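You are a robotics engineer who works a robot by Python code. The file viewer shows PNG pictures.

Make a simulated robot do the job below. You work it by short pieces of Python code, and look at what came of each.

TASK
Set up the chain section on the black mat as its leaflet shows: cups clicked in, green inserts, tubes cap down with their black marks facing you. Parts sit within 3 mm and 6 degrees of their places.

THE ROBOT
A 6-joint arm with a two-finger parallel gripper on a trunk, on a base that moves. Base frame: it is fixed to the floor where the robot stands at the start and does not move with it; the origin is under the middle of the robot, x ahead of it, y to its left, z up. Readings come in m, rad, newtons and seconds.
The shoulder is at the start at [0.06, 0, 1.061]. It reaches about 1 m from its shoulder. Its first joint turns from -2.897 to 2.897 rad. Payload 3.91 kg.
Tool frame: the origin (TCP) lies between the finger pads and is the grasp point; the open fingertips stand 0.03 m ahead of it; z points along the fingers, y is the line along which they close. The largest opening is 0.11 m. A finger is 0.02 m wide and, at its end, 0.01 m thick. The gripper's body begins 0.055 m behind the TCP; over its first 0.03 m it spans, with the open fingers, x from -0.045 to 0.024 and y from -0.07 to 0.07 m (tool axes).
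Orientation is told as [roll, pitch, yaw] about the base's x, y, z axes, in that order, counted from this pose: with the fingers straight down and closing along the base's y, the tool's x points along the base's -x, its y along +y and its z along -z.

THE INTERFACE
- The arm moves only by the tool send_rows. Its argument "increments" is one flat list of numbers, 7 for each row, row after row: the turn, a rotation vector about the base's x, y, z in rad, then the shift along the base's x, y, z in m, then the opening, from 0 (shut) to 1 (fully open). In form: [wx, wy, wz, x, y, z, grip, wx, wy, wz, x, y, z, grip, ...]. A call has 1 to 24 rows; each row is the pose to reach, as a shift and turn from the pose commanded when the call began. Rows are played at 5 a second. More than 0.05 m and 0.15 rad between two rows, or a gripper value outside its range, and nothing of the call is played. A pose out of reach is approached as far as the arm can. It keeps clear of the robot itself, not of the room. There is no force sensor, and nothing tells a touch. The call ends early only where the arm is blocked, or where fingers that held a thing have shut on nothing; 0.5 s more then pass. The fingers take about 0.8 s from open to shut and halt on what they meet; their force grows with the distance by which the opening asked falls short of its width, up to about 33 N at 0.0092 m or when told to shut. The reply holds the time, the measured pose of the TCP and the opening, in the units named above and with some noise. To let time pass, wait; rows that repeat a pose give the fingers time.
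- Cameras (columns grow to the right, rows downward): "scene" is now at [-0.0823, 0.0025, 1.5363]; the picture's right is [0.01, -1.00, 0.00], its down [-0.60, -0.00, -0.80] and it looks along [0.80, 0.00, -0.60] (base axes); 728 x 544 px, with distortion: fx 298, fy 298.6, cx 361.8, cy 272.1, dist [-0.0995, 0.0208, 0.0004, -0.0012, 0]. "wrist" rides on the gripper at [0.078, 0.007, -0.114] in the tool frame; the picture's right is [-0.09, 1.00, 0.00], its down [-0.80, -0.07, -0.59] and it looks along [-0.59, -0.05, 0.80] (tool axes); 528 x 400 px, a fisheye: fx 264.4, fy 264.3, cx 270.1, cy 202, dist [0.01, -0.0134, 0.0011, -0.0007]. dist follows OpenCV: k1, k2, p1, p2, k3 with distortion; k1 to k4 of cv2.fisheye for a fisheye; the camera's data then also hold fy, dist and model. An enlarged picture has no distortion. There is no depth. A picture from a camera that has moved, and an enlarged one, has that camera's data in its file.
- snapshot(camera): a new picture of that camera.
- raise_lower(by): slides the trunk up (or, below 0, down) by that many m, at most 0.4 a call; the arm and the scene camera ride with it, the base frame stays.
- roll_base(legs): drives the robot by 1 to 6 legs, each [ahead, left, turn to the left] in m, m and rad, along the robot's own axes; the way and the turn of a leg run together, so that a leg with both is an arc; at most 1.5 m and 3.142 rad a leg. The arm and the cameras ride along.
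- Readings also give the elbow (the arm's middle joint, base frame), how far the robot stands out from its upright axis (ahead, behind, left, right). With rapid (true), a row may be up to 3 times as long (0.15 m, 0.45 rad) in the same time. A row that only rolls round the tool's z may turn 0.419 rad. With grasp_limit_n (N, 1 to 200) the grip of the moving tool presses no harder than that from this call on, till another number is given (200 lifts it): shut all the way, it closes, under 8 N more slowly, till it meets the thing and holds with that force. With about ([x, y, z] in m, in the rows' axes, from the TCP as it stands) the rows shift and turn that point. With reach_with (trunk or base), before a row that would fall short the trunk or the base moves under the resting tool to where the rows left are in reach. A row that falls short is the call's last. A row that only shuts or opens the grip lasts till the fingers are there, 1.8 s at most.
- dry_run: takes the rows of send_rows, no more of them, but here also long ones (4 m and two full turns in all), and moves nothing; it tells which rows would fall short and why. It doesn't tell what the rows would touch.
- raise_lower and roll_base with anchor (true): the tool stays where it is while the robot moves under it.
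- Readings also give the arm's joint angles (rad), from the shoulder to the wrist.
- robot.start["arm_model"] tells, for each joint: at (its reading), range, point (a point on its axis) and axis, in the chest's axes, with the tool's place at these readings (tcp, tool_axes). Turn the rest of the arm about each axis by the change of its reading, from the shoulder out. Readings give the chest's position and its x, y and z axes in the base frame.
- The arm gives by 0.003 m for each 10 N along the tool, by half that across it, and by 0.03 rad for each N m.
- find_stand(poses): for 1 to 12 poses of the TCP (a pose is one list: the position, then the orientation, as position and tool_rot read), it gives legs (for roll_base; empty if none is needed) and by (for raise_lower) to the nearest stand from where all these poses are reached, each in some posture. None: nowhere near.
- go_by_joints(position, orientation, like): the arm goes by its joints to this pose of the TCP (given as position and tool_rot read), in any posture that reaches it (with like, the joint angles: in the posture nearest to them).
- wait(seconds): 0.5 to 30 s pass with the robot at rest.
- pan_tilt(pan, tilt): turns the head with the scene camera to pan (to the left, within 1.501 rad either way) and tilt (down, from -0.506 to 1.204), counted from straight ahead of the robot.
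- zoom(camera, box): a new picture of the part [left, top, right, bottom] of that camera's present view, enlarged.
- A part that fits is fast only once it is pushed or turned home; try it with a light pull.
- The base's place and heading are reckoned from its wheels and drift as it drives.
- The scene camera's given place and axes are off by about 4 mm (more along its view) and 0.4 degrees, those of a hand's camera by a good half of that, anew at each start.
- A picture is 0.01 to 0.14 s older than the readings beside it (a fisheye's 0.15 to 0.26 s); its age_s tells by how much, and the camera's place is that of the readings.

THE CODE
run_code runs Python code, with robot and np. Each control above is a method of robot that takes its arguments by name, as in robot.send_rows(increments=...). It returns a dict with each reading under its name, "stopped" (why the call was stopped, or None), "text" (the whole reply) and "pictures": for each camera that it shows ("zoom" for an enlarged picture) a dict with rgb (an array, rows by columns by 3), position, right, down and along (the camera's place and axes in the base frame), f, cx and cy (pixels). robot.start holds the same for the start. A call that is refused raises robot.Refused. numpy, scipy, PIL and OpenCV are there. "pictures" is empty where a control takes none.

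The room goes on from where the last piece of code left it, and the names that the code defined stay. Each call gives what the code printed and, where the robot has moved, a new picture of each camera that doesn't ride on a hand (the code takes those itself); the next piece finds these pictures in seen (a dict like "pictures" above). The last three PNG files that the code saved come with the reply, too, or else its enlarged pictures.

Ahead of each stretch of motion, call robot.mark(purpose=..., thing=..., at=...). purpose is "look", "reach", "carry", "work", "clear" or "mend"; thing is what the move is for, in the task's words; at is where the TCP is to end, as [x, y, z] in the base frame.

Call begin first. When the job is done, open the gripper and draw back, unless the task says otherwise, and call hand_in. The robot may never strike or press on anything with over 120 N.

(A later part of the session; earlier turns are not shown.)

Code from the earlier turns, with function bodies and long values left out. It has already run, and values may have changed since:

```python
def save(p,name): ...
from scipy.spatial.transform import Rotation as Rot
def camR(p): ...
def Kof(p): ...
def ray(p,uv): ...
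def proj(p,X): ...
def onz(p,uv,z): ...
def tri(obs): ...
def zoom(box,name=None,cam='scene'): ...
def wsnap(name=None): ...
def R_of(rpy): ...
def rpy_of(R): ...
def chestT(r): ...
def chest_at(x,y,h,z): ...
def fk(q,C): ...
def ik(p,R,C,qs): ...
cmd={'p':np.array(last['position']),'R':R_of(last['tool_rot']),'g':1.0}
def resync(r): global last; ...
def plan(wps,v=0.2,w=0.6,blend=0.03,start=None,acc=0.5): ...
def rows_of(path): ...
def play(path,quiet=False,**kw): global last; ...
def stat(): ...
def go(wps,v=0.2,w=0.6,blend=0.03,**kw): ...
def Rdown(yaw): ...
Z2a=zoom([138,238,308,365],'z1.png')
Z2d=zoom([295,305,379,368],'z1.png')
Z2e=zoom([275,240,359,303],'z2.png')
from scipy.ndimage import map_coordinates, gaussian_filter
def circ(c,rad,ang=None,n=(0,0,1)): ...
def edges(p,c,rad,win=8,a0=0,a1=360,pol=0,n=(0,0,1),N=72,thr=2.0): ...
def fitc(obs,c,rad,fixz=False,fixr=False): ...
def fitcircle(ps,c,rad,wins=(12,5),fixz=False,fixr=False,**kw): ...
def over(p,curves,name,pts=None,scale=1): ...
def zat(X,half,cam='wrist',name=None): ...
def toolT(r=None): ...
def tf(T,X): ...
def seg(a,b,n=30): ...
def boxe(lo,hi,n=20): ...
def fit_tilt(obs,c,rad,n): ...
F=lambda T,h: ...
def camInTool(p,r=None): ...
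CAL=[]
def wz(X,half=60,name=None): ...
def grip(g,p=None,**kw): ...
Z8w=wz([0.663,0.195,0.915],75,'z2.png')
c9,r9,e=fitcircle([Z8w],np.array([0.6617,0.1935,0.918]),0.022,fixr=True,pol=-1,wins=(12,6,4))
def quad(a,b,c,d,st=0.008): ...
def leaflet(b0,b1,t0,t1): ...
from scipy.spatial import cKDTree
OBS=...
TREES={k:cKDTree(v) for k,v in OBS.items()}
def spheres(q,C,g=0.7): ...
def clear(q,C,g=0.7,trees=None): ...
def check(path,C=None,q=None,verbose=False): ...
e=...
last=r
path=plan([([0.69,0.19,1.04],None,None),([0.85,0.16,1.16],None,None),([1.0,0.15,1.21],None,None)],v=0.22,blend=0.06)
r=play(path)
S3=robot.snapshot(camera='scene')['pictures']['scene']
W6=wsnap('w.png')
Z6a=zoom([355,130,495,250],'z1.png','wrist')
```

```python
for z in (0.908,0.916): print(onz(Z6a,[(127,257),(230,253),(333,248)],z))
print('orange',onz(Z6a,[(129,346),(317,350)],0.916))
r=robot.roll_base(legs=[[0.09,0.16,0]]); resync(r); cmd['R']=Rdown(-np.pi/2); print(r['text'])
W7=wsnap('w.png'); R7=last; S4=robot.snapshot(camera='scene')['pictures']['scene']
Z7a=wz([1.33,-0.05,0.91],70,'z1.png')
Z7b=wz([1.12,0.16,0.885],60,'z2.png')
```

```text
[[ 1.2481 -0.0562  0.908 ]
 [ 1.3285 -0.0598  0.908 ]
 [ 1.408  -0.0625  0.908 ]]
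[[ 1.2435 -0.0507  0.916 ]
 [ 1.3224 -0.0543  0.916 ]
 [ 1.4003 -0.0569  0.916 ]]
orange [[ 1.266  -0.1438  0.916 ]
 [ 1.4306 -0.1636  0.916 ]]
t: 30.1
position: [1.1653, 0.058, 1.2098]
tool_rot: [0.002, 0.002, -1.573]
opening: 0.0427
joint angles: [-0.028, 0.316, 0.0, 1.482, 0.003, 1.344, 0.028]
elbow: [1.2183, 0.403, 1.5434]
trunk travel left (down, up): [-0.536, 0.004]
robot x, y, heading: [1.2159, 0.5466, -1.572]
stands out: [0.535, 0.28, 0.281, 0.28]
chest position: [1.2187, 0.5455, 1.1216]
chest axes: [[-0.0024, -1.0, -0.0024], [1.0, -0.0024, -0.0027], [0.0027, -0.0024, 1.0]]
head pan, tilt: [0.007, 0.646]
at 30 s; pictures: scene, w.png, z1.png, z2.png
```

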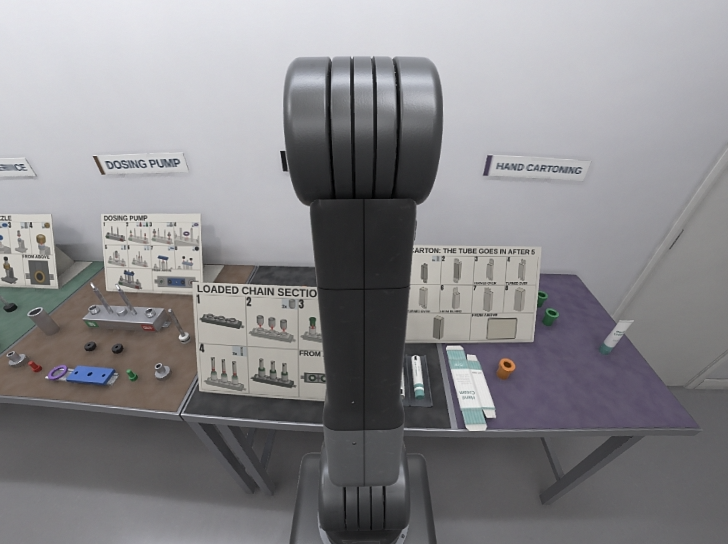

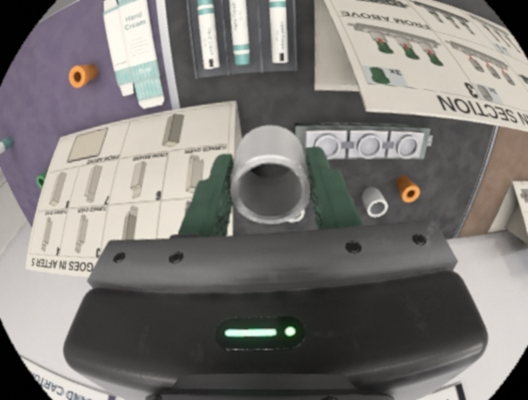

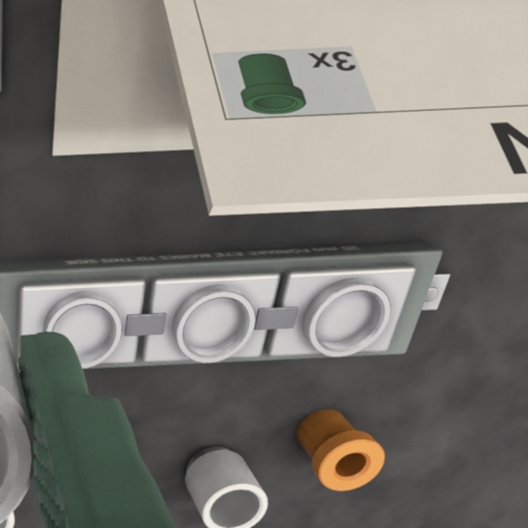

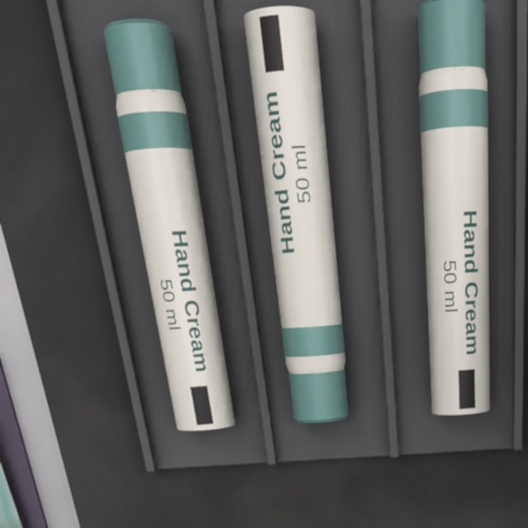

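```python
print([tri([(Z6a,a),(Z7a,b)]) for a,b in [((127,257),(84,331)),((230,253),(215,326)),((333,248),(349,320)),((431,270),(210,215))]])
print(onz(Z7a,[(84,331),(215,326),(349,320)],0.912),onz(Z7a,[(210,215),(527,200)],1.13))
path=plan([([1.29,-0.055,1.18],None,None),([1.324,-0.056,1.055],None,None)],v=0.16,blend=0.05)
check(path)
r=play(path)
W8=wsnap('w.png'); R8=last
Z8a=wz([1.324,-0.056,0.912],45,'z1.png')
Z8b=wz(cmd['p']-[0,0,0.01],70,'z2.png')
```

```text
[(array([ 1.2591, -0.0696,  0.8888]), [0.00029142000537631314, 0.00029142000537617983]), (array([ 1.3405, -0.0716,  0.8921]), [0.0008435379461277012, 0.0008435379461278128]), (array([ 1.4245, -0.0758,  0.8904]), [0.001122365202830574, 0.0011223652028304913]), (array([1.2455, 0.071 , 1.1212]), [0.001114283162466528, 0.0011142831624665931])]
[[ 1.2544 -0.059   0.912 ]
 [ 1.3325 -0.0629  0.912 ]
 [ 1.4115 -0.0664  0.912 ]] [[1.2419 0.0728 1.13  ]
 [1.322  0.0692 1.13  ]]
n 12 ikerr 0.0000 maxdq 0.07 {'black': (0.04, 'cam', 11), 'purple': (0.153, 'body', 8), 'wall': (0.254, 'body', 7)} q end [-0.3152  0.7379  0.      1.317   0.0007  1.0838  0.3124]
t 33.0 pos [1.3212, -0.0556, 1.0548] err mm [-2.8  0.4 -0.2] rot [0.004, 0.0, -1.574] rerr [-0.     -0.004  -0.0032] open 0.0427 q [-0.314, 0.738, 0.0, 1.316, 0.003, 1.086, 0.312] chest [1.2149, 0.5453, 1.1214]
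at 33 s; pictures: scene, w.png, z1.png, z2.png
```

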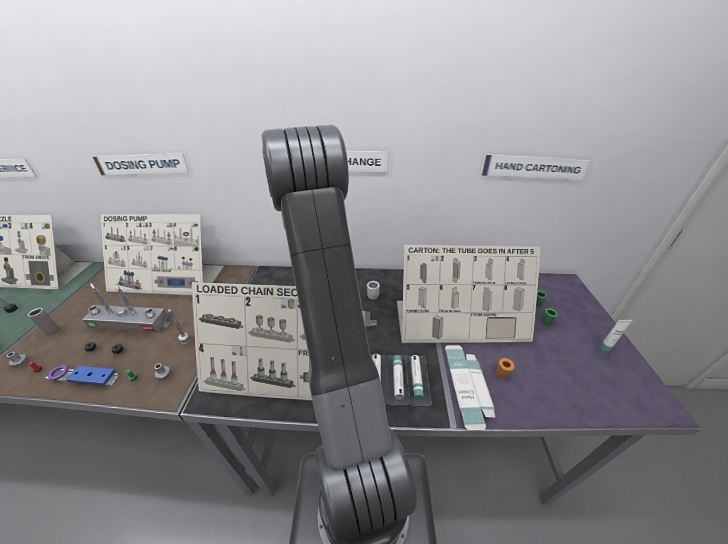

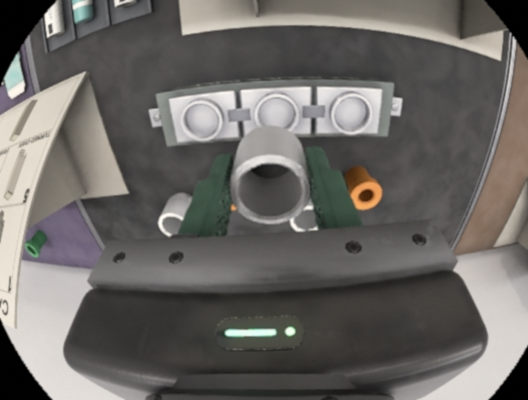

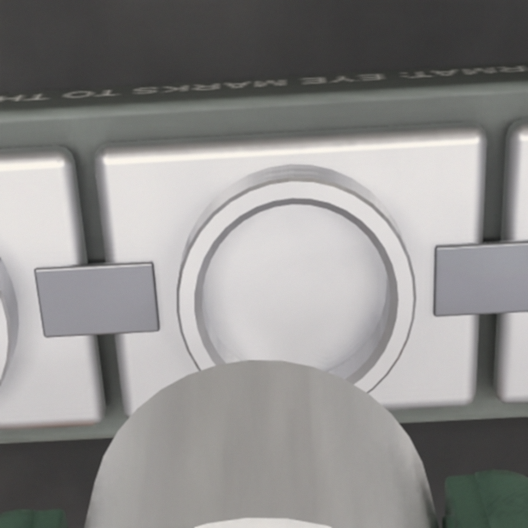

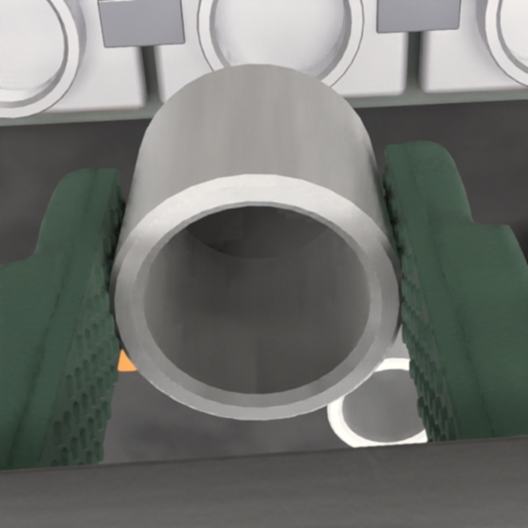

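```python
Z8r=[wz([1.25,-0.056,0.912],45),Z8a,wz([1.41,-0.06,0.912],45)]
def ringfit(Z,c0,z,a0=0,a1=360,name=None):
    c=np.array([c0[0],c0[1],z])
    ci,ri,ei=fitcircle([Z],c,0.0207,fixz=True,pol=1,wins=(9,5,3),a0=a0,a1=a1)
    co,ro,eo=fitcircle([Z],ci,ri+0.003,fixz=True,pol=-1,wins=(5,3),a0=a0,a1=a1)
    if name: over(Z,[circ(ci,ri),circ(co,ro)],name)
    print('ring',ci,round(ri,5),round(ei,3),co,round(ro,5),round(eo,3))
    return (ci+co)/2,ri,ro
g0=onz(W8,[(203.5,121),(276,117.5),(351,115)],0.91)
g0[1]=onz(Z8a,(297,298),0.91)
rg=[ringfit(Z8r[i],g0[i],0.91,*( (-40,215) if i==1 else (0,360)),name='z%d.png'%(i+1)) for i in range(3)]
print(np.linalg.norm(rg[2][0]-rg[0][0])/2, np.degrees(np.arctan2(*(rg[2][0]-rg[0][0])[[1,0]])), Z8a['position'])
ch,_,e=fitcircle([Z8b],onz(Z8b,(257,296),cmd['p'][2]),0.022,fixr=True,pol=0,wins=(8,4,3));print('held',ch,e,ch-cmd['p'])
cb,_,e=fitcircle([Z8b],ch-[0,0,0.040],0.022,fixr=True,pol=0,wins=(10,4,3),a0=20,a1=160);print('held bottom',cb,e,cb-ch)
over(Z8b,[circ(ch,.022),circ(cb,.022)],'z1.png')
```

```text
ring [ 1.2529 -0.0583  0.91  ] 0.02171 0.168 [ 1.2531 -0.0588  0.91  ] 0.02476 0.155
ring [ 1.33   -0.0584  0.91  ] 0.02082 0.172 [ 1.3297 -0.0612  0.91  ] 0.02253 0.019
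ring [ 1.4088 -0.0643  0.91  ] 0.01969 0.006 [ 1.4087 -0.0642  0.91  ] 0.02256 0.046
0.07793321689117931 -2.110166226462906 [1.3295 0.0226 1.1704]
held [ 1.323  -0.0551  1.0529] 0.17777138210012255 [-0.001   0.0009 -0.0021]
held bottom [ 1.3231 -0.0559  1.0136] 0.028251759935371545 [ 0.0001 -0.0008 -0.0393]
at 33 s; pictures: z2.png, z3.png, z1.png
```

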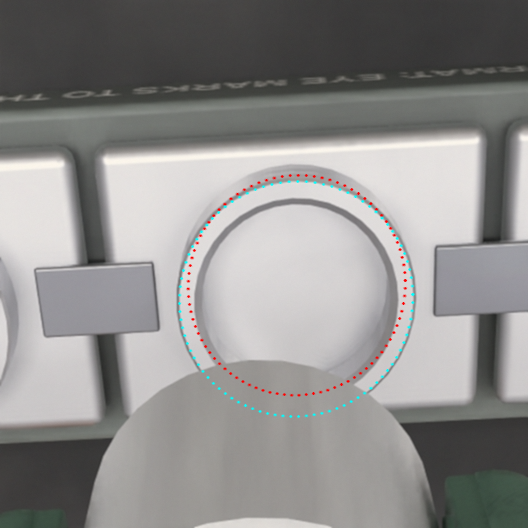

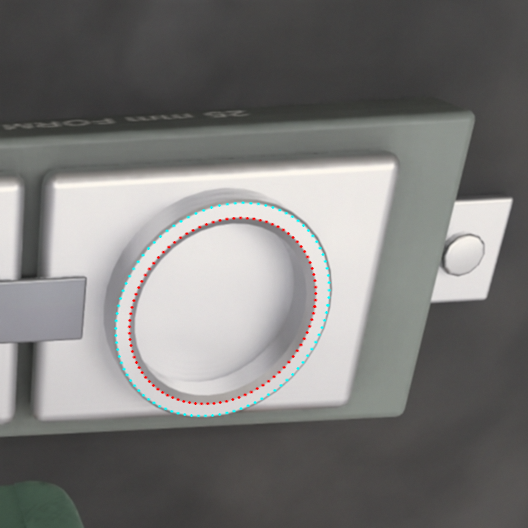

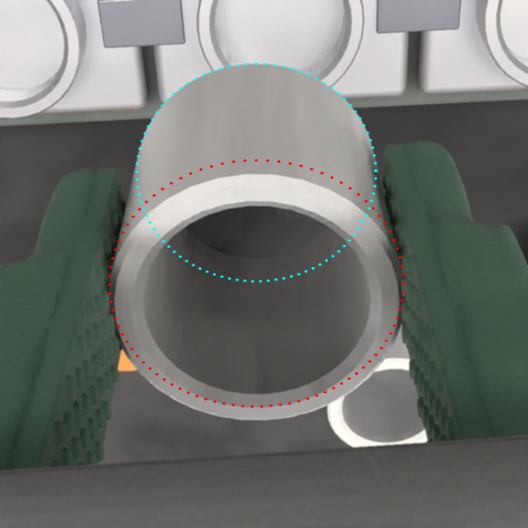

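```python
from scipy.optimize import minimize
def pj(p,X):
    if p.get('model') is None:
        c=(X-np.array(p['position']))@np.linalg.inv(camR(p)).T
        return np.stack([p['f']*c[...,0]/c[...,2]+p['cx'],p['f']*c[...,1]/c[...,2]+p['cy']],-1)
    return proj(p,X.reshape(-1,3)).reshape(X.shape[:-1]+(2,))
def grads(p,s):
    k='g%.1f'%s
    if k not in p:
        im=np.asarray(p['rgb'],float)
        p[k]=(gaussian_filter(im,(s,s,0),order=(0,1,0)),gaussian_filter(im,(s,s,0),order=(1,0,0)))
    return p[k]
def score(p,Cs,model,s=1.5,n=(0,0,1)):
    Cs=np.atleast_2d(Cs);gx,gy=grads(p,s);tot=0
    for rad,dz,pol,a0,a1 in model:
        ang=np.radians(np.arange(a0,a1,5.));off=np.array(n)*dz
        u=pj(p,Cs[:,None,:]+circ(off,rad,ang,n));t=pj(p,Cs[:,None,:]+circ(off,rad,ang+.01,n))-u
        nn=np.stack([t[...,1],-t[...,0]],-1);nn/=np.linalg.norm(nn,axis=-1,keepdims=True)
        nn*=np.sign(np.sum(nn*(u-pj(p,Cs[:,None,:]+off)),-1))[...,None]
        g=np.array([map_coordinates(gx[:,:,k],[u[...,1],u[...,0]],order=1)*nn[...,0]+map_coordinates(gy[:,:,k],[u[...,1],u[...,0]],order=1)*nn[...,1] for k in range(3)])
        g=np.linalg.norm(g,axis=0)/1.73 if pol==0 else pol*g.mean(0)
        tot=tot+(np.sign(g)*np.sqrt(np.abs(g))).sum(-1)
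    return tot
def match(p,c0,model,rng=0.006,freez=False,n=(0,0,1),name=None,step=0.0005):
    c0=np.array(c0,float);g=np.arange(-rng,rng+1e-6,step);G=np.array([[a,b,0] for a in g for b in g])
    Cs=c0+G
    if freez:
        d=c0-np.array(p['position']);d/=abs(d[2]);Cs=np.concatenate([Cs+d*z for z in (-.006,-.003,0,.003,.006)])
    c=Cs[np.argmax(score(p,Cs,model,2.0,n))]
    k=3 if freez else 2
    f=lambda x:-score(p,c+np.r_[x,np.zeros(3-k)]*1e-3,model,1.2,n)[0]
    s=minimize(f,np.zeros(k),method='Nelder-Mead',options=dict(initial_simplex=np.r_[np.zeros((1,k)),np.eye(k)*0.3],xatol=.005,fatol=1e-3))
    c=c+np.r_[s.x,np.zeros(3-k)]*1e-3
    if name: over(p,[circ(c+np.array(n)*dz,rad,np.radians(np.arange(a0,a1,5.)),n) for rad,dz,pol,a0,a1 in model],name)
    return c,-s.fun/sum((a1-a0)/5 for _,_,_,a0,a1 in model)
RINGM=[(0.0197,0,1,0,360),(0.02256,0,-1,0,360)]
rg=[match(Z8r[i],g0[i],RINGM,name='z2.png' if i==0 else ('z3.png' if i==1 else None)) for i in range(3)];print(rg)
print(np.linalg.norm(rg[2][0]-rg[0][0])/2, np.degrees(np.arctan2(*(rg[2][0]-rg[0][0])[[1,0]])))
CUPM=[(0.022,0,0,0,360),(0.022,-0.0405,0,20,160)]
print(match(Z8b,cmd['p'],CUPM[:1],freez=True),match(Z8b,cmd['p'],CUPM,freez=True,name='z1.png'))
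for Z in (Z6a,Z7a):
    for z in (0.903,):
        k=(1.1704-z)/(1.1704-0.91);M=[(0.0197*k,0,1,0,360),(0.02256*k,0,-1,0,360)]
        cs=[match(Z,c,M)[0] for c in onz(Z,[(127,257),(230,253),(333,248)] if Z is Z6a else [(84,331),(215,326),(349,320)],z)]
        print(Z['position'],np.array(cs),np.linalg.norm(cs[2]-cs[0])/2)
```

```text
[(array([ 1.2508, -0.0582,  0.91  ]), np.float64(4.244167910925735)), (array([ 1.3297, -0.0613,  0.91  ]), np.float64(3.4410148587184572)), (array([ 1.4088, -0.0643,  0.91  ]), np.float64(4.58157216308214))]
0.0790734261665552 -2.1859467985569365
(array([ 1.3229, -0.056 ,  1.0553]), np.float64(3.7923292585280928)) (array([ 1.3231, -0.0556,  1.0557]), np.float64(3.579643369755746))
[1.0063 0.2286 1.3255] [[ 1.2511 -0.0604  0.903 ]
 [ 1.3315 -0.0632  0.903 ]
 [ 1.412  -0.0661  0.903 ]] 0.08049893421698116
[1.1718 0.1349 1.3249] [[ 1.2555 -0.0653  0.903 ]
 [ 1.3363 -0.0685  0.903 ]
 [ 1.417  -0.0717  0.903 ]] 0.08078039002878523
at 33 s; pictures: z2.png, z3.png, z1.png
```

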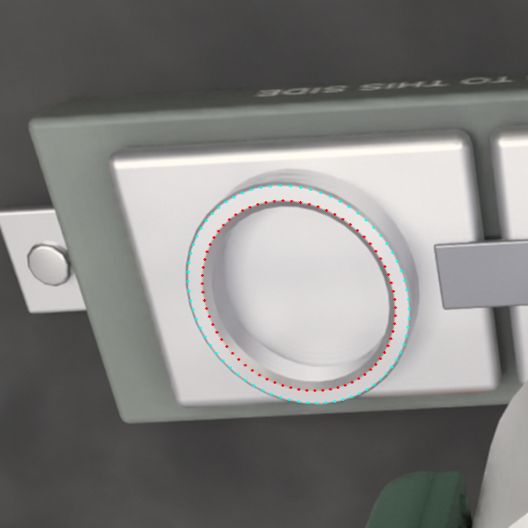

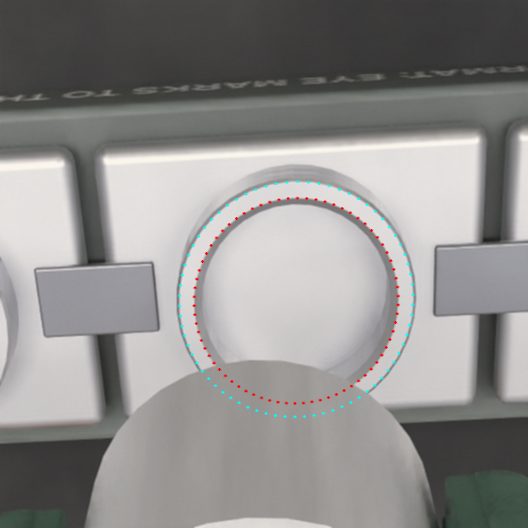

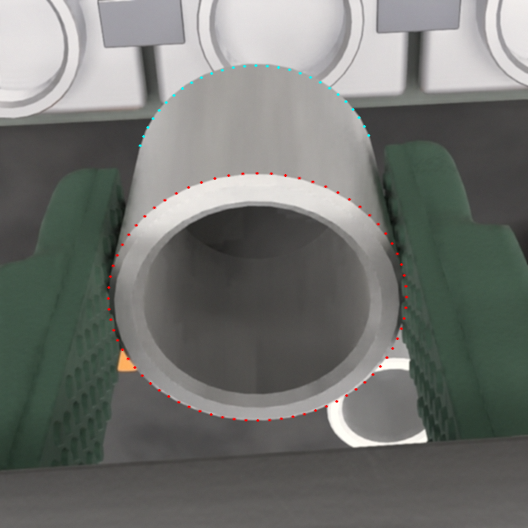

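```python
ZR=0.9069; RINGM=[(0.01993,0,1,0,360),(0.02283,0,-1,0,360)]
RINGS=np.array([match(Z8r[i],[rg[i][0][0],rg[i][0][1],ZR],RINGM)[0] for i in range(3)]);print(RINGS)
r=go([([1.3306,-0.0624,1.0],None,None),([1.3306,-0.0624,0.968],None,None)],v=0.08,blend=0.02)
W9=wsnap('w.png')
Za=wz(RINGS[0],60);Zb=wz(RINGS[2],60);Zc=wz(cmd['p']-[0,0,0.01],70)
ra=match(Za,RINGS[0],RINGM,freez=True,name='z1.png');rb=match(Zb,RINGS[2],RINGM,freez=True,name='z2.png');print(ra,rb,(ra[0]+rb[0])/2,np.linalg.norm(ra[0]-rb[0]))
ra=match(Za,RINGS[0],RINGM);rb=match(Zb,RINGS[2],RINGM);print(ra,rb,(ra[0]+rb[0])/2,np.linalg.norm(ra[0]-rb[0]))
print(match(Zc,cmd['p'],CUPM[:1],freez=True),match(Zc,cmd['p']-[0,0,.042],[(0.022,0,0,20,160)],freez=True))
```

```text
[[ 1.2498 -0.0592  0.9069]
 [ 1.3297 -0.0623  0.9069]
 [ 1.4097 -0.0653  0.9069]]
t 35.2 pos [1.3281, -0.0605, 0.9673] err mm [-2.5  1.9 -0.7] rot [0.004, 0.0, -1.574] rerr [-0.     -0.004  -0.0032] open 0.0427 q [-0.321, 0.883, 0.0, 1.344, 0.003, 0.913, 0.319] chest [1.2149, 0.5452, 1.1214]
(array([ 1.2502, -0.0582,  0.9062]), np.float64(3.5142798760693026)) (array([ 1.41  , -0.0642,  0.9064]), np.float64(4.230360252771705)) [ 1.3301 -0.0612  0.9063] 0.15991548036043554
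(array([ 1.2506, -0.058 ,  0.9069]), np.float64(3.426749476519534)) (array([ 1.4098, -0.064 ,  0.9069]), np.float64(4.175946636256279)) [ 1.3302 -0.061   0.9069] 0.15935152271494193
(array([ 1.3305, -0.0614,  0.9675]), np.float64(3.891904387267774)) (array([ 1.3321, -0.0608,  0.9131]), np.float64(2.8307594860032586))
at 35 s; pictures: scene, w.png, z1.png, z2.png
```

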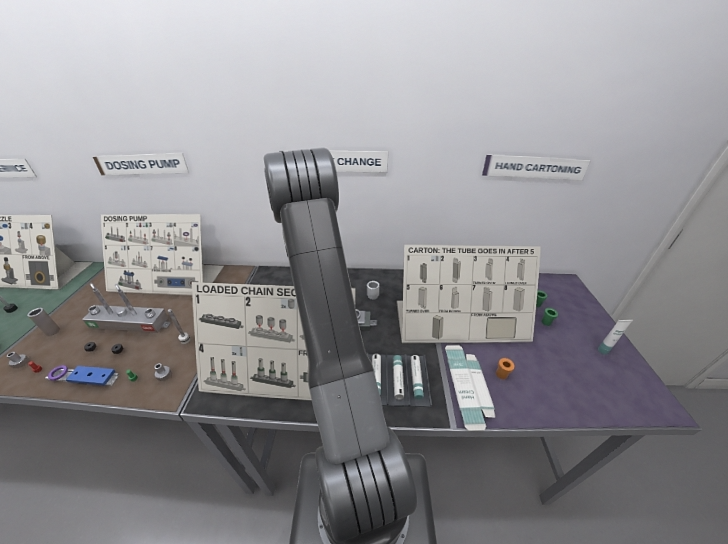

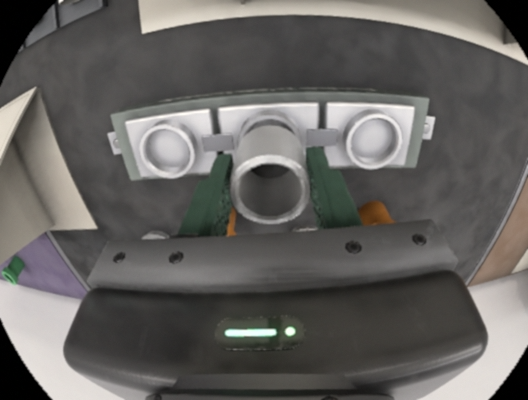

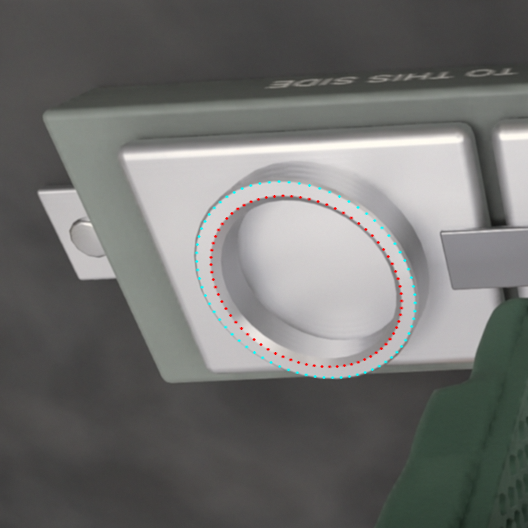

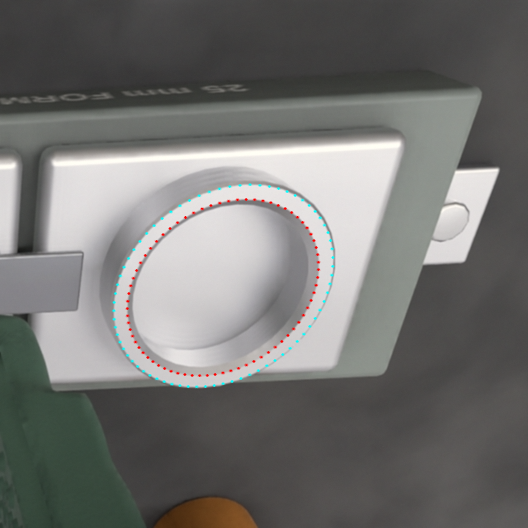

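```python
def relstate(idx,name=None):
    """height and offset of the held cup against the visible rings idx"""
    offs=[]
    for i in idx:
        Z=wz(RINGS[i],60); c,s=match(Z,RINGS[i],RINGM,freez=True); offs.append(c-RINGS[i])
    off=np.mean(offs,0)
    Zc=wz(np.array(last['position'])-[0,0,0.015],75,name); c,s=match(Zc,np.array(last['position']),CUPM[:1],freez=True)
    print('ring offs',np.array(offs)*1000,'cup',c,'cup in ring frame',c-off,'cup-cam',c-Zc['position'],round(s,2))
    return c-off
robot.mark(purpose='work',thing='cup',at=[1.3303,-0.0622,0.948])
r=go([([1.3303,-0.0622,0.962],None,None),([1.3303,-0.0622,0.9415],None,None)],v=0.02,blend=0.003)
relstate([0,2],'z1.png');
```

```text
t 37.3 pos [1.3281, -0.0602, 0.9497] err mm [-2.2  2.   8.2] rot [0.004, -0.002, -1.574] rerr [-0.002  -0.004  -0.0032] open 0.0427 q [-0.321, 0.918, 0.0, 1.346, 0.003, 0.876, 0.318] chest [1.2161, 0.5474, 1.1221]
ring offs [[-0.6098  0.657  -0.9274]
 [-0.7008  0.8153 -0.4252]] cup [ 1.3291 -0.0613  0.9491] cup in ring frame [ 1.3297 -0.0621  0.9498] cup-cam [-0.0064 -0.0787 -0.1148] 3.87
at 37 s; pictures: scene, z1.png
```

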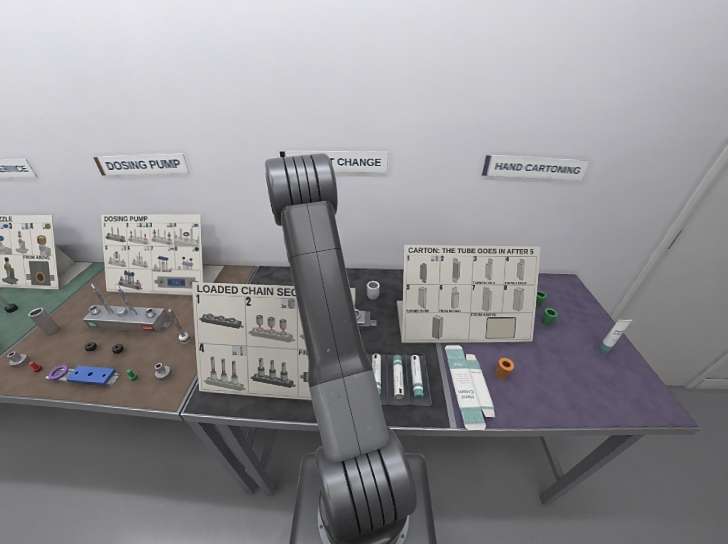

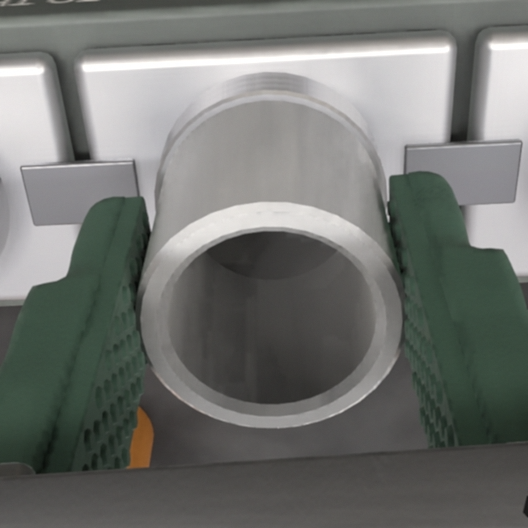

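```python
r=go([([1.3303,-0.0622,0.9522],None,None)],v=0.02)
relstate([0,2],'z1.png');
```

```text
t 38.7 pos [1.3281, -0.0602, 0.9497] err mm [-2.2  2.  -2.5] rot [0.004, 0.0, -1.574] rerr [-0.     -0.004  -0.0032] open 0.0427 q [-0.321, 0.911, 0.0, 1.353, 0.003, 0.874, 0.319] chest [1.2157, 0.547, 1.1205]
ring offs [[-0.5665  0.6834 -0.9333]
 [-0.6692  0.8672 -0.3043]] cup [ 1.3291 -0.0614  0.9491] cup in ring frame [ 1.3297 -0.0621  0.9497] cup-cam [-0.0065 -0.0787 -0.1149] 3.72
at 39 s; pictures: scene, z1.png
```

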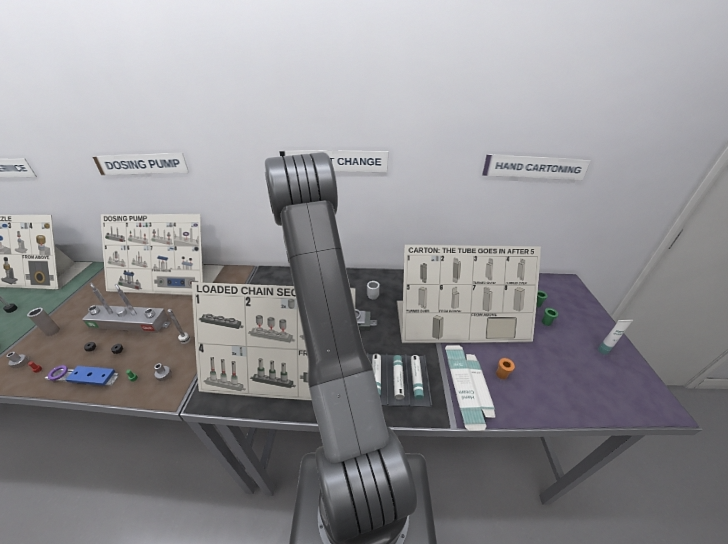

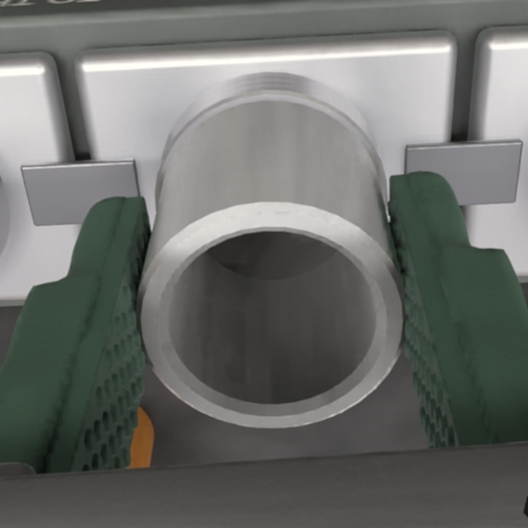

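```python
cC=onz(Z7a,(236,506),0.918)+[-0.004,0.004,0]; print(cC,onz(W8,[(308,217),(174,224),(368,194)],0.918),onz(Z7a,(351,464),0.916))
robot.mark(purpose='clear',thing='cup',at=[1.3303,-0.0622,0.99])
r=grip(0.56,quiet=True)
robot.mark(purpose='reach',thing='cup',at=[float(cC[0]),float(cC[1]),0.919])
path=plan([([1.3303,-0.0622,1.0],None,None),([cC[0],cC[1],1.0],None,0.58),([cC[0],cC[1],0.968],None,0.58)],v=0.13,blend=0.025)
check(path); r=play(path)
W10=wsnap('w.png'); Z=wz(cC,60)
c,s=match(Z,cC,CUPM[:1],rng=0.012,freez=True,name='z1.png');print(c,s,c-Z['position'])
```

```text
[ 1.3605 -0.1941  0.918 ] [[ 1.3587 -0.191   0.918 ]
 [ 1.1833 -0.1876  0.918 ]
 [ 1.4333 -0.1624  0.918 ]] [ 1.4368 -0.1704  0.916 ]
n 11 ikerr 0.0000 maxdq 0.11 {'black': (0.031, 'cam', 2), 'purple': (0.162, 'body', 0), 'wall': (0.117, 'wrist', 9)} q end [-0.3079  1.1495  0.      0.7652 -0.0012  1.2255  0.3058]
t 43.0 pos [1.3566, -0.1923, 0.9682] err mm [-3.9269  1.8226  0.2   ] rot [-0.001, 0.006, -1.573] rerr [ 0.006   0.001  -0.0022] open 0.0647 q [-0.302, 1.143, 0.0, 0.778, 0.002, 1.223, 0.3] chest [1.2155, 0.5471, 1.1208]
[ 1.3574 -0.1948  0.919 ] 5.215112130940669 [-0.0075 -0.0784 -0.1646]
at 43 s; pictures: scene, w.png, z1.png
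```

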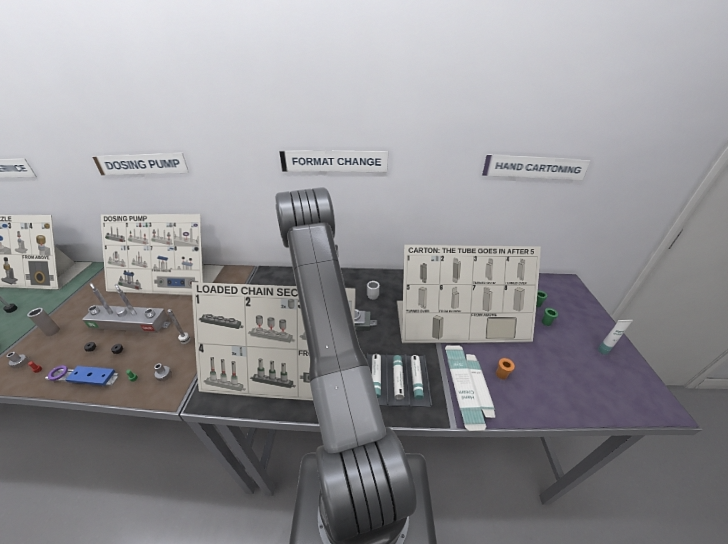

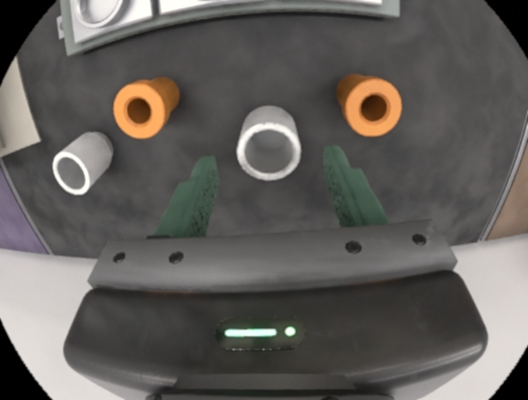

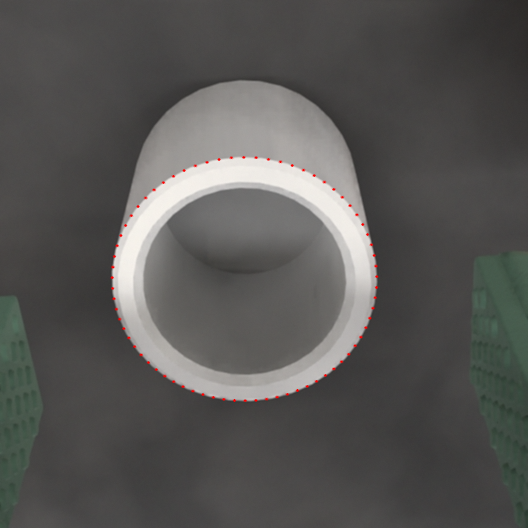

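```python
a=[x for x in CAL if abs(x[3][2]-0.9522)<1e-6][-1]
GCAM=a[1].T@np.array([-0.0065,-0.0785,-0.1148])
def vtcp(Z): return np.array(Z['position'])+camR(Z)@GCAM
d=c-vtcp(Z);print(d,vtcp(Z)-cmd['p'])
ZB=wz([1.183,-0.188,0.91],55); cB,s=match(ZB,[1.183,-0.188,0.919],CUPM[:1],rng=0.012);print('B',cB,s)
tgt=cmd['p']+d; path=plan([(tgt+[0,0,0.03],None,0.55),(tgt,None,0.53)],v=0.07,blend=0.01);check(path)
r=play(path)
Z=wz(c,75,'z1.png');c,s=match(Z,c,CUPM[:1],freez=True);d=c-vtcp(Z);print(c,s,d)
if np.linalg.norm(d)<0.004 and s>3:
    r=grip(0.0,cmd['p']+d*[1,1,0])
    Z=wz(c,75,'z1.png');c,s=match(Z,c,CUPM[:1],freez=True);print(c,s,c-vtcp(Z))
```

```text
[-0.0008 -0.0006 -0.0493] [-0.0023 -0.      0.0003]
B [ 1.1825 -0.19    0.919 ] 5.936083875966599
n 7 ikerr 0.0000 maxdq 0.02 {'black': (0.037, 'fore', 6), 'purple': (0.212, 'body', 0), 'wall': (0.117, 'wrist', 0)} q end [-0.3064  1.2154  0.      0.7753 -0.0014  1.1491  0.3046]
t 44.9 pos [1.3568, -0.1932, 0.9192] err mm [-2.9214  1.5172  0.5319] rot [-0.001, 0.001, -1.572] rerr [ 0.001   0.001  -0.0012] open 0.0587 q [-0.302, 1.208, 0.0, 0.794, -0.002, 1.136, 0.302] chest [1.2156, 0.547, 1.1208]
[ 1.3574 -0.1946  0.9181] 4.393313004428019 [-0.0001 -0.0006  0.0006]
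t 46.1 pos [1.3558, -0.1931, 0.9197] err mm [-3.8087  2.2129  1.0319] rot [0.0, 0.004, -1.572] rerr [ 0.004  -0.     -0.0012] open 0.0431 q [-0.3, 1.21, 0.0, 0.787, 0.002, 1.145, 0.298] chest [1.2156, 0.547, 1.1208]
[ 1.3562 -0.1955  0.9177] 4.001769435904835 [-0.     -0.0002  0.0001]
at 46 s; pictures: scene, z1.png
```

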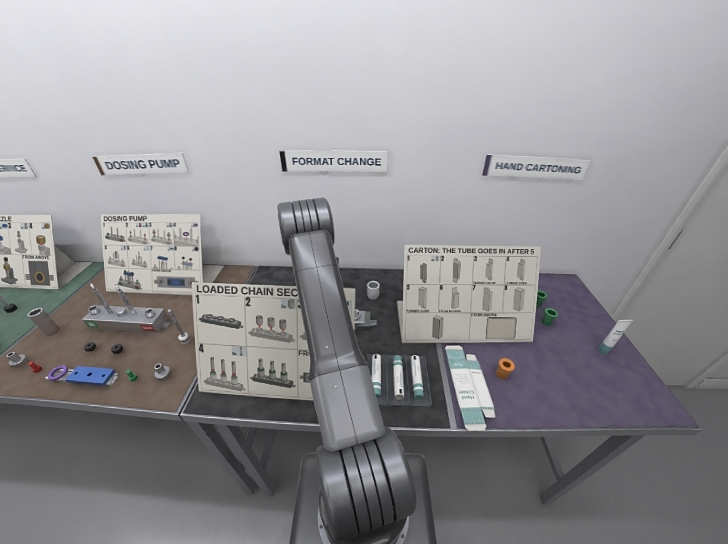

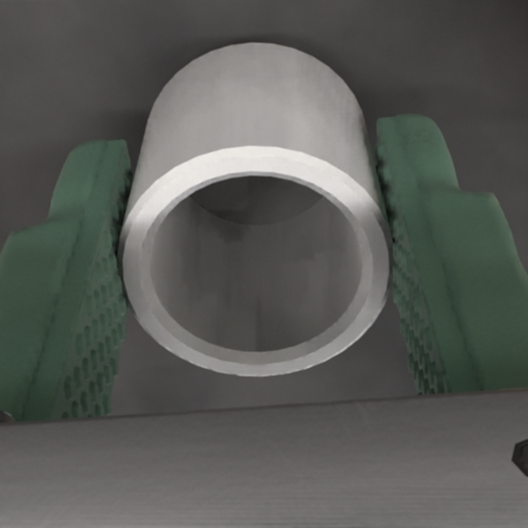

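```python
CUPS=RINGS+[0,0,0.0429]
robot.mark(purpose='carry',thing='cup',at=[1.411,-0.065,0.95])
t=RINGS[2]+[0.0015,0,0]
path=plan([([cmd['p'][0],cmd['p'][1],0.995],None,None),([t[0],t[1],1.0],None,None),([t[0],t[1],0.972],None,None)],v=0.12,blend=0.022)
check(path);r=play(path)
def align(i,cups=(),rings=(),held=CUPM[:1],arc=(35,145)):
    offs=[]
    for k in cups:
        Z=wz(CUPS[k],65); c,s=match(Z,CUPS[k],CUPM[:1],freez=True,name='z1.png'); offs.append(c-CUPS[k]);print('cup',k,(c-CUPS[k])*1000,round(s,2))
    for k in rings:
        Z=wz(RINGS[k],60); c,s=match(Z,RINGS[k],RINGM,freez=True); offs.append(c-RINGS[k]);print('ring',k,(c-RINGS[k])*1000,round(s,2))
    off=np.mean(offs,0)
    Z=wz(RINGS[i]+[0,0.01,0],50); c,s=match(Z,RINGS[i]+off,[(a,b,p,*arc) for a,b,p,_,_ in RINGM],rng=0.002,name='z2.png');print('own ring',(c-RINGS[i])*1000,round(s,2))
    Zc=wz(np.array(last['position'])-[0,0,0.015],75); h,s=match(Zc,vtcp(Zc),held,freez=True)
    print('held',h,round(s,2),'in hand',(h-vtcp(Zc))*1000,'to go (neigh)',(CUPS[i]+off-h)*1000,'(own)',(c+[0,0,0.0429]-h)*1000)
    return CUPS[i]+off-h,c+[0,0,0.0429]-h
W=wsnap('w.png'); d1,d2=align(2,cups=[1])
```

```text
n 13 ikerr 0.0000 maxdq 0.09 {'black': (0.029, 'cam', 10), 'purple': (0.207, 'body', 4), 'wall': (0.116, 'wrist', 0)} q end [-0.4566  0.9209  0.      1.2434 -0.0018  0.9756  0.4552]
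t 49.1 pos [1.4066, -0.0638, 0.9731] err mm [-4.6257  1.5047  1.1   ] rot [0.0, 0.004, -1.572] rerr [ 0.004  -0.     -0.0012] open 0.0431 q [-0.45, 0.916, 0.0, 1.255, 0.002, 0.972, 0.449] chest [1.2154, 0.547, 1.1206]
cup 1 [-0.8812 -0.1838 -2.4921] 5.64
own ring [-0.9387 -0.2868 -2.4921] 3.6
held [ 1.4089 -0.0651  0.9718] 3.7 in hand [ 0.0076 -0.1759  0.266 ] to go (neigh) [ -0.0762  -0.3831 -24.4756] (own) [ -0.1336  -0.4861 -24.4756]
at 49 s; pictures: scene, w.png, z1.png, z2.png
```

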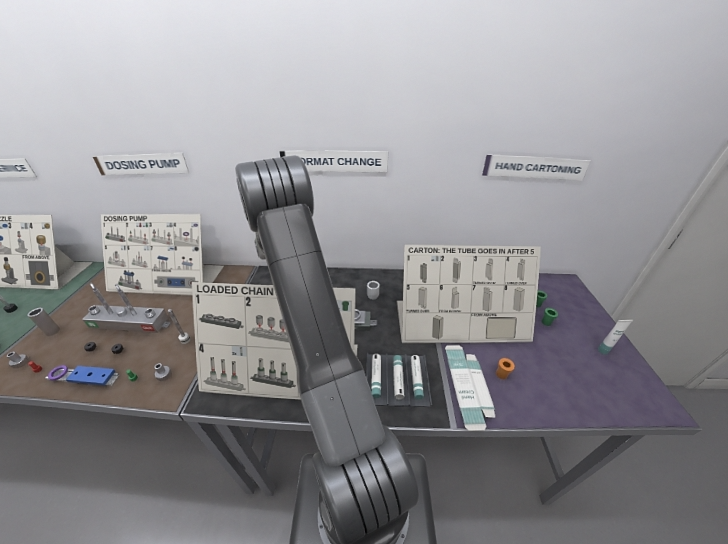

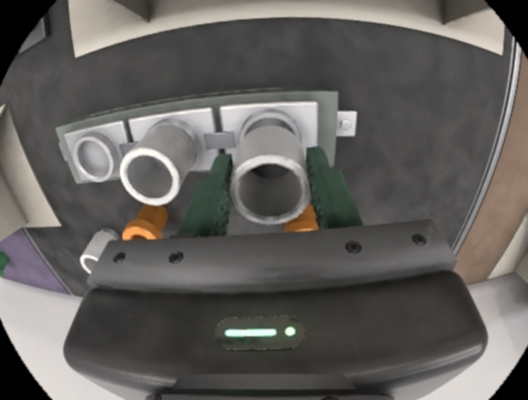

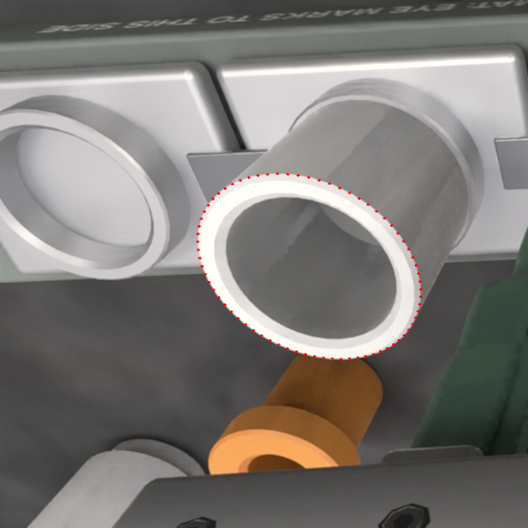

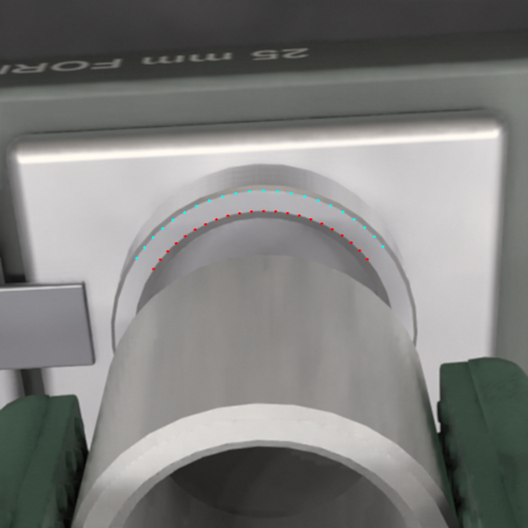

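```python
robot.mark(purpose='work',thing='cup',at=[1.411,-0.0655,0.949])
xy=cmd['p'][:2]+[-0.0001,-0.0001]
r=go([([*xy,0.962],None,None),([*xy,0.941],None,None)],v=0.022,blend=0.003)
zp=last['position'][2]; relstate([0],'z1.png');
if zp<0.9525:
    r=go([([*xy,0.9516],None,None)],v=0.02); relstate([0]);
```

```text
t 51.2 pos [1.4081, -0.0648, 0.9491] err mm [-3.0257  0.6047  8.1   ] rot [0.0, -0.001, -1.574] rerr [-0.001   0.     -0.0032] open 0.0431 q [-0.45, 0.958, 0.0, 1.257, 0.0, 0.929, 0.449] chest [1.2164, 0.548, 1.1218]
ring offs [[-5.6441 -1.2071 -9.1757]] cup [ 1.4092 -0.0638  0.948 ] cup in ring frame [ 1.4149 -0.0626  0.9572] cup-cam [-0.007  -0.0784 -0.1147] 3.87
t 52.6 pos [1.4081, -0.0648, 0.9491] err mm [-3.0257  0.6047 -2.5   ] rot [0.0, 0.001, -1.574] rerr [ 0.001  -0.     -0.0032] open 0.0431 q [-0.45, 0.951, 0.0, 1.262, 0.0, 0.927, 0.45] chest [1.2156, 0.5457, 1.1217]
ring offs [[-5.8144 -1.2415 -9.2772]] cup [ 1.4092 -0.0638  0.9481] cup in ring frame [ 1.4151 -0.0626  0.9573] cup-cam [-0.007  -0.0783 -0.1147] 3.75
at 53 s; pictures: scene, z1.png
```

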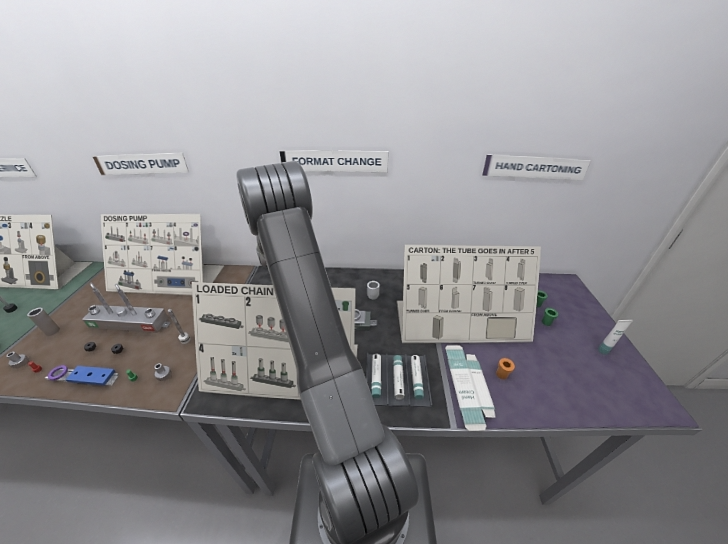

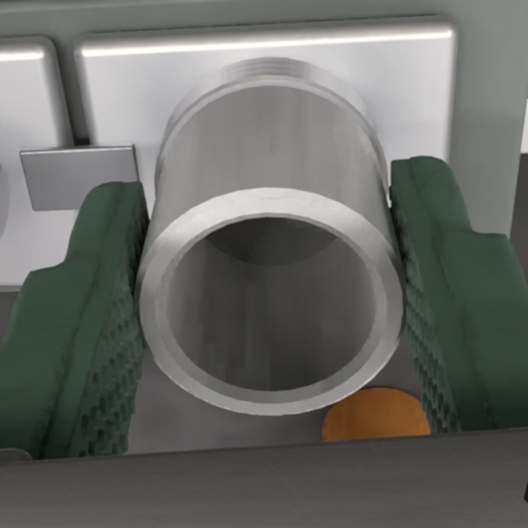

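```python
robot.mark(purpose='clear',thing='cup',at=[1.411,-0.065,1.0])
r=grip(0.54,quiet=True)
t=cB+[0.002,0,0]
robot.mark(purpose='reach',thing='cup',at=[float(t[0]),float(t[1]),0.919])
path=plan([([*cmd['p'][:2],1.005],None,None),([1.36,-0.12,1.012],None,None),([t[0],t[1],1.005],None,0.58),([t[0],t[1],0.968],None,0.58)],v=0.15,blend=0.025)
check(path); r=play(path)
W=wsnap('w.png'); Z=wz(cB,60)
c,s=match(Z,cB,CUPM[:1],rng=0.012,freez=True,name='z1.png');d=c-vtcp(Z);print(c,s,d)
```

```text
n 15 ikerr 0.0000 maxdq 0.06 {'black': (0.028, 'cam', 2), 'purple': (0.062, 'body', 11), 'wall': (0.116, 'body', 12)} q end [-0.0551  1.1038  0.      0.8668 -0.0005  1.1692  0.0529]
t 57.4 pos [1.1815, -0.1881, 0.9683] err mm [-2.9536  1.9405  0.3   ] rot [0.002, -0.003, -1.574] rerr [-0.003  -0.002  -0.0032] open 0.0634 q [-0.049, 1.098, 0.0, 0.873, 0.002, 1.168, 0.047] chest [1.2146, 0.547, 1.1214]
[ 1.1823 -0.1914  0.919 ] 5.337826615735859 [ 0.0007 -0.     -0.0494]
at 57 s; pictures: scene, w.png, z1.png
```

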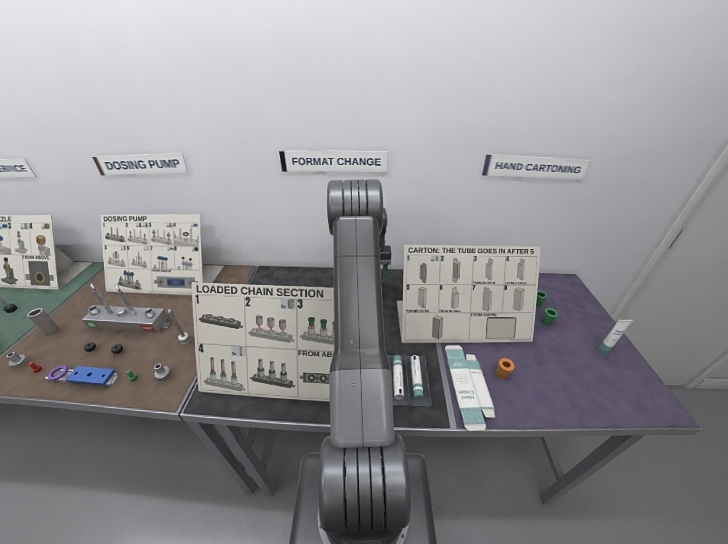

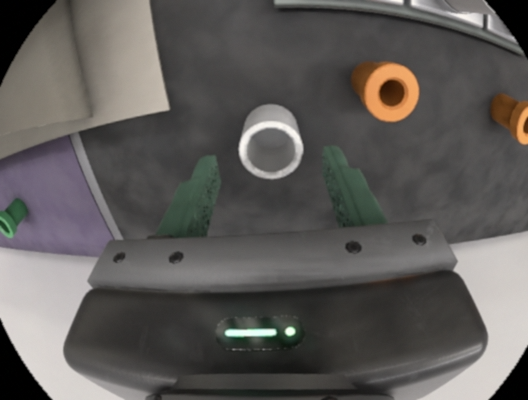

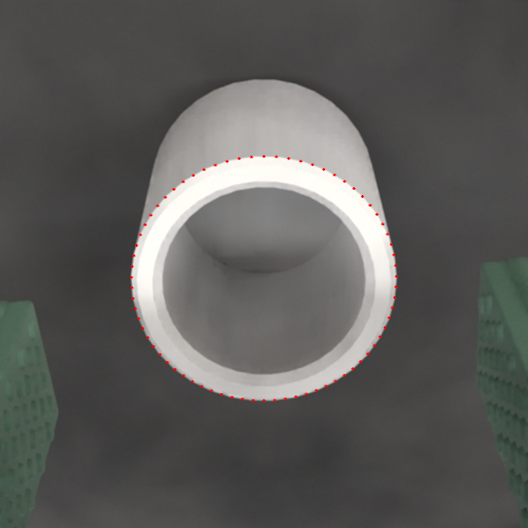

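```python
Zg3=zoom([0,170,70,260],'z3.png','wrist')
tgt=cmd['p']+d; path=plan([(tgt+[0,0,0.03],None,0.55),(tgt,None,0.53)],v=0.07,blend=0.01);check(path)
r=play(path)
Z=wz(c,75);c,s=match(Z,c,CUPM[:1],freez=True);d=c-vtcp(Z);print(c,s,d)
if np.linalg.norm(d)<0.004 and s>3:
    r=grip(0.0,cmd['p']+d*[1,1,0])
    if 0.040<r['opening']<0.046:
        robot.mark(purpose='carry',thing='cup',at=[1.251,-0.059,0.95])
        t=RINGS[0]+[0.0015,0,0]
        path=plan([([cmd['p'][0],cmd['p'][1],0.995],None,None),([t[0],t[1],1.0],None,None),([t[0],t[1],0.972],None,None)],v=0.12,blend=0.022)
        check(path);r=play(path)
        W=wsnap('w.png'); d1,d2=align(0,cups=[1])
```

```text
n 7 ikerr 0.0000 maxdq 0.02 {'black': (0.053, 'fore', 6), 'purple': (0.056, 'wrist', 3), 'wall': (0.116, 'body', 0)} q end [-0.0573  1.1732  0.      0.8724 -0.0015  1.0939  0.0555]
t 59.3 pos [1.1828, -0.1898, 0.9187] err mm [-2.3432  0.2674  0.1206] rot [0.002, 0.001, -1.574] rerr [ 0.001  -0.002  -0.0032] open 0.0572 q [-0.051, 1.168, 0.0, 0.881, 0.002, 1.091, 0.047] chest [1.2146, 0.547, 1.1214]
[ 1.1818 -0.1891  0.9194] 4.520382546152669 [-0.0014  0.0001 -0.0001]
t 60.5 pos [1.1797, -0.1887, 0.9187] err mm [-4.0733  1.2934  0.1206] rot [0.001, 0.005, -1.57] rerr [ 0.005  -0.001   0.0008] open 0.0435 q [-0.049, 1.169, 0.0, 0.878, 0.002, 1.096, 0.045] chest [1.2146, 0.5469, 1.1214]
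n 13 ikerr 0.0000 maxdq 0.09 {'black': (0.031, 'cam', 10), 'purple': (0.049, 'body', 5), 'wall': (0.116, 'body', 0)} q end [-0.1915  0.8566  0.      1.3843 -0.0021  0.8988  0.1905]
t 63.6 pos [1.2489, -0.0575, 0.9722] err mm [-2.4105  1.7031  0.2   ] rot [0.001, 0.005, -1.57] rerr [ 0.005  -0.001   0.0008] open 0.0435 q [-0.182, 0.855, 0.0, 1.384, 0.003, 0.904, 0.178] chest [1.2158, 0.5465, 1.1215]
cup 1 [ 0.7733  0.4038 -1.0061] 5.45
own ring [ 0.9795  0.1825 -1.0061] 3.61
held [ 1.2508 -0.0597  0.9729] 3.83 in hand [0.0622 0.011  0.5586] to go (neigh) [ -0.2516   0.9326 -24.1036] (own) [ -0.0455   0.7113 -24.1036]
at 64 s; pictures: scene, w.png, z1.png, z2.png
```

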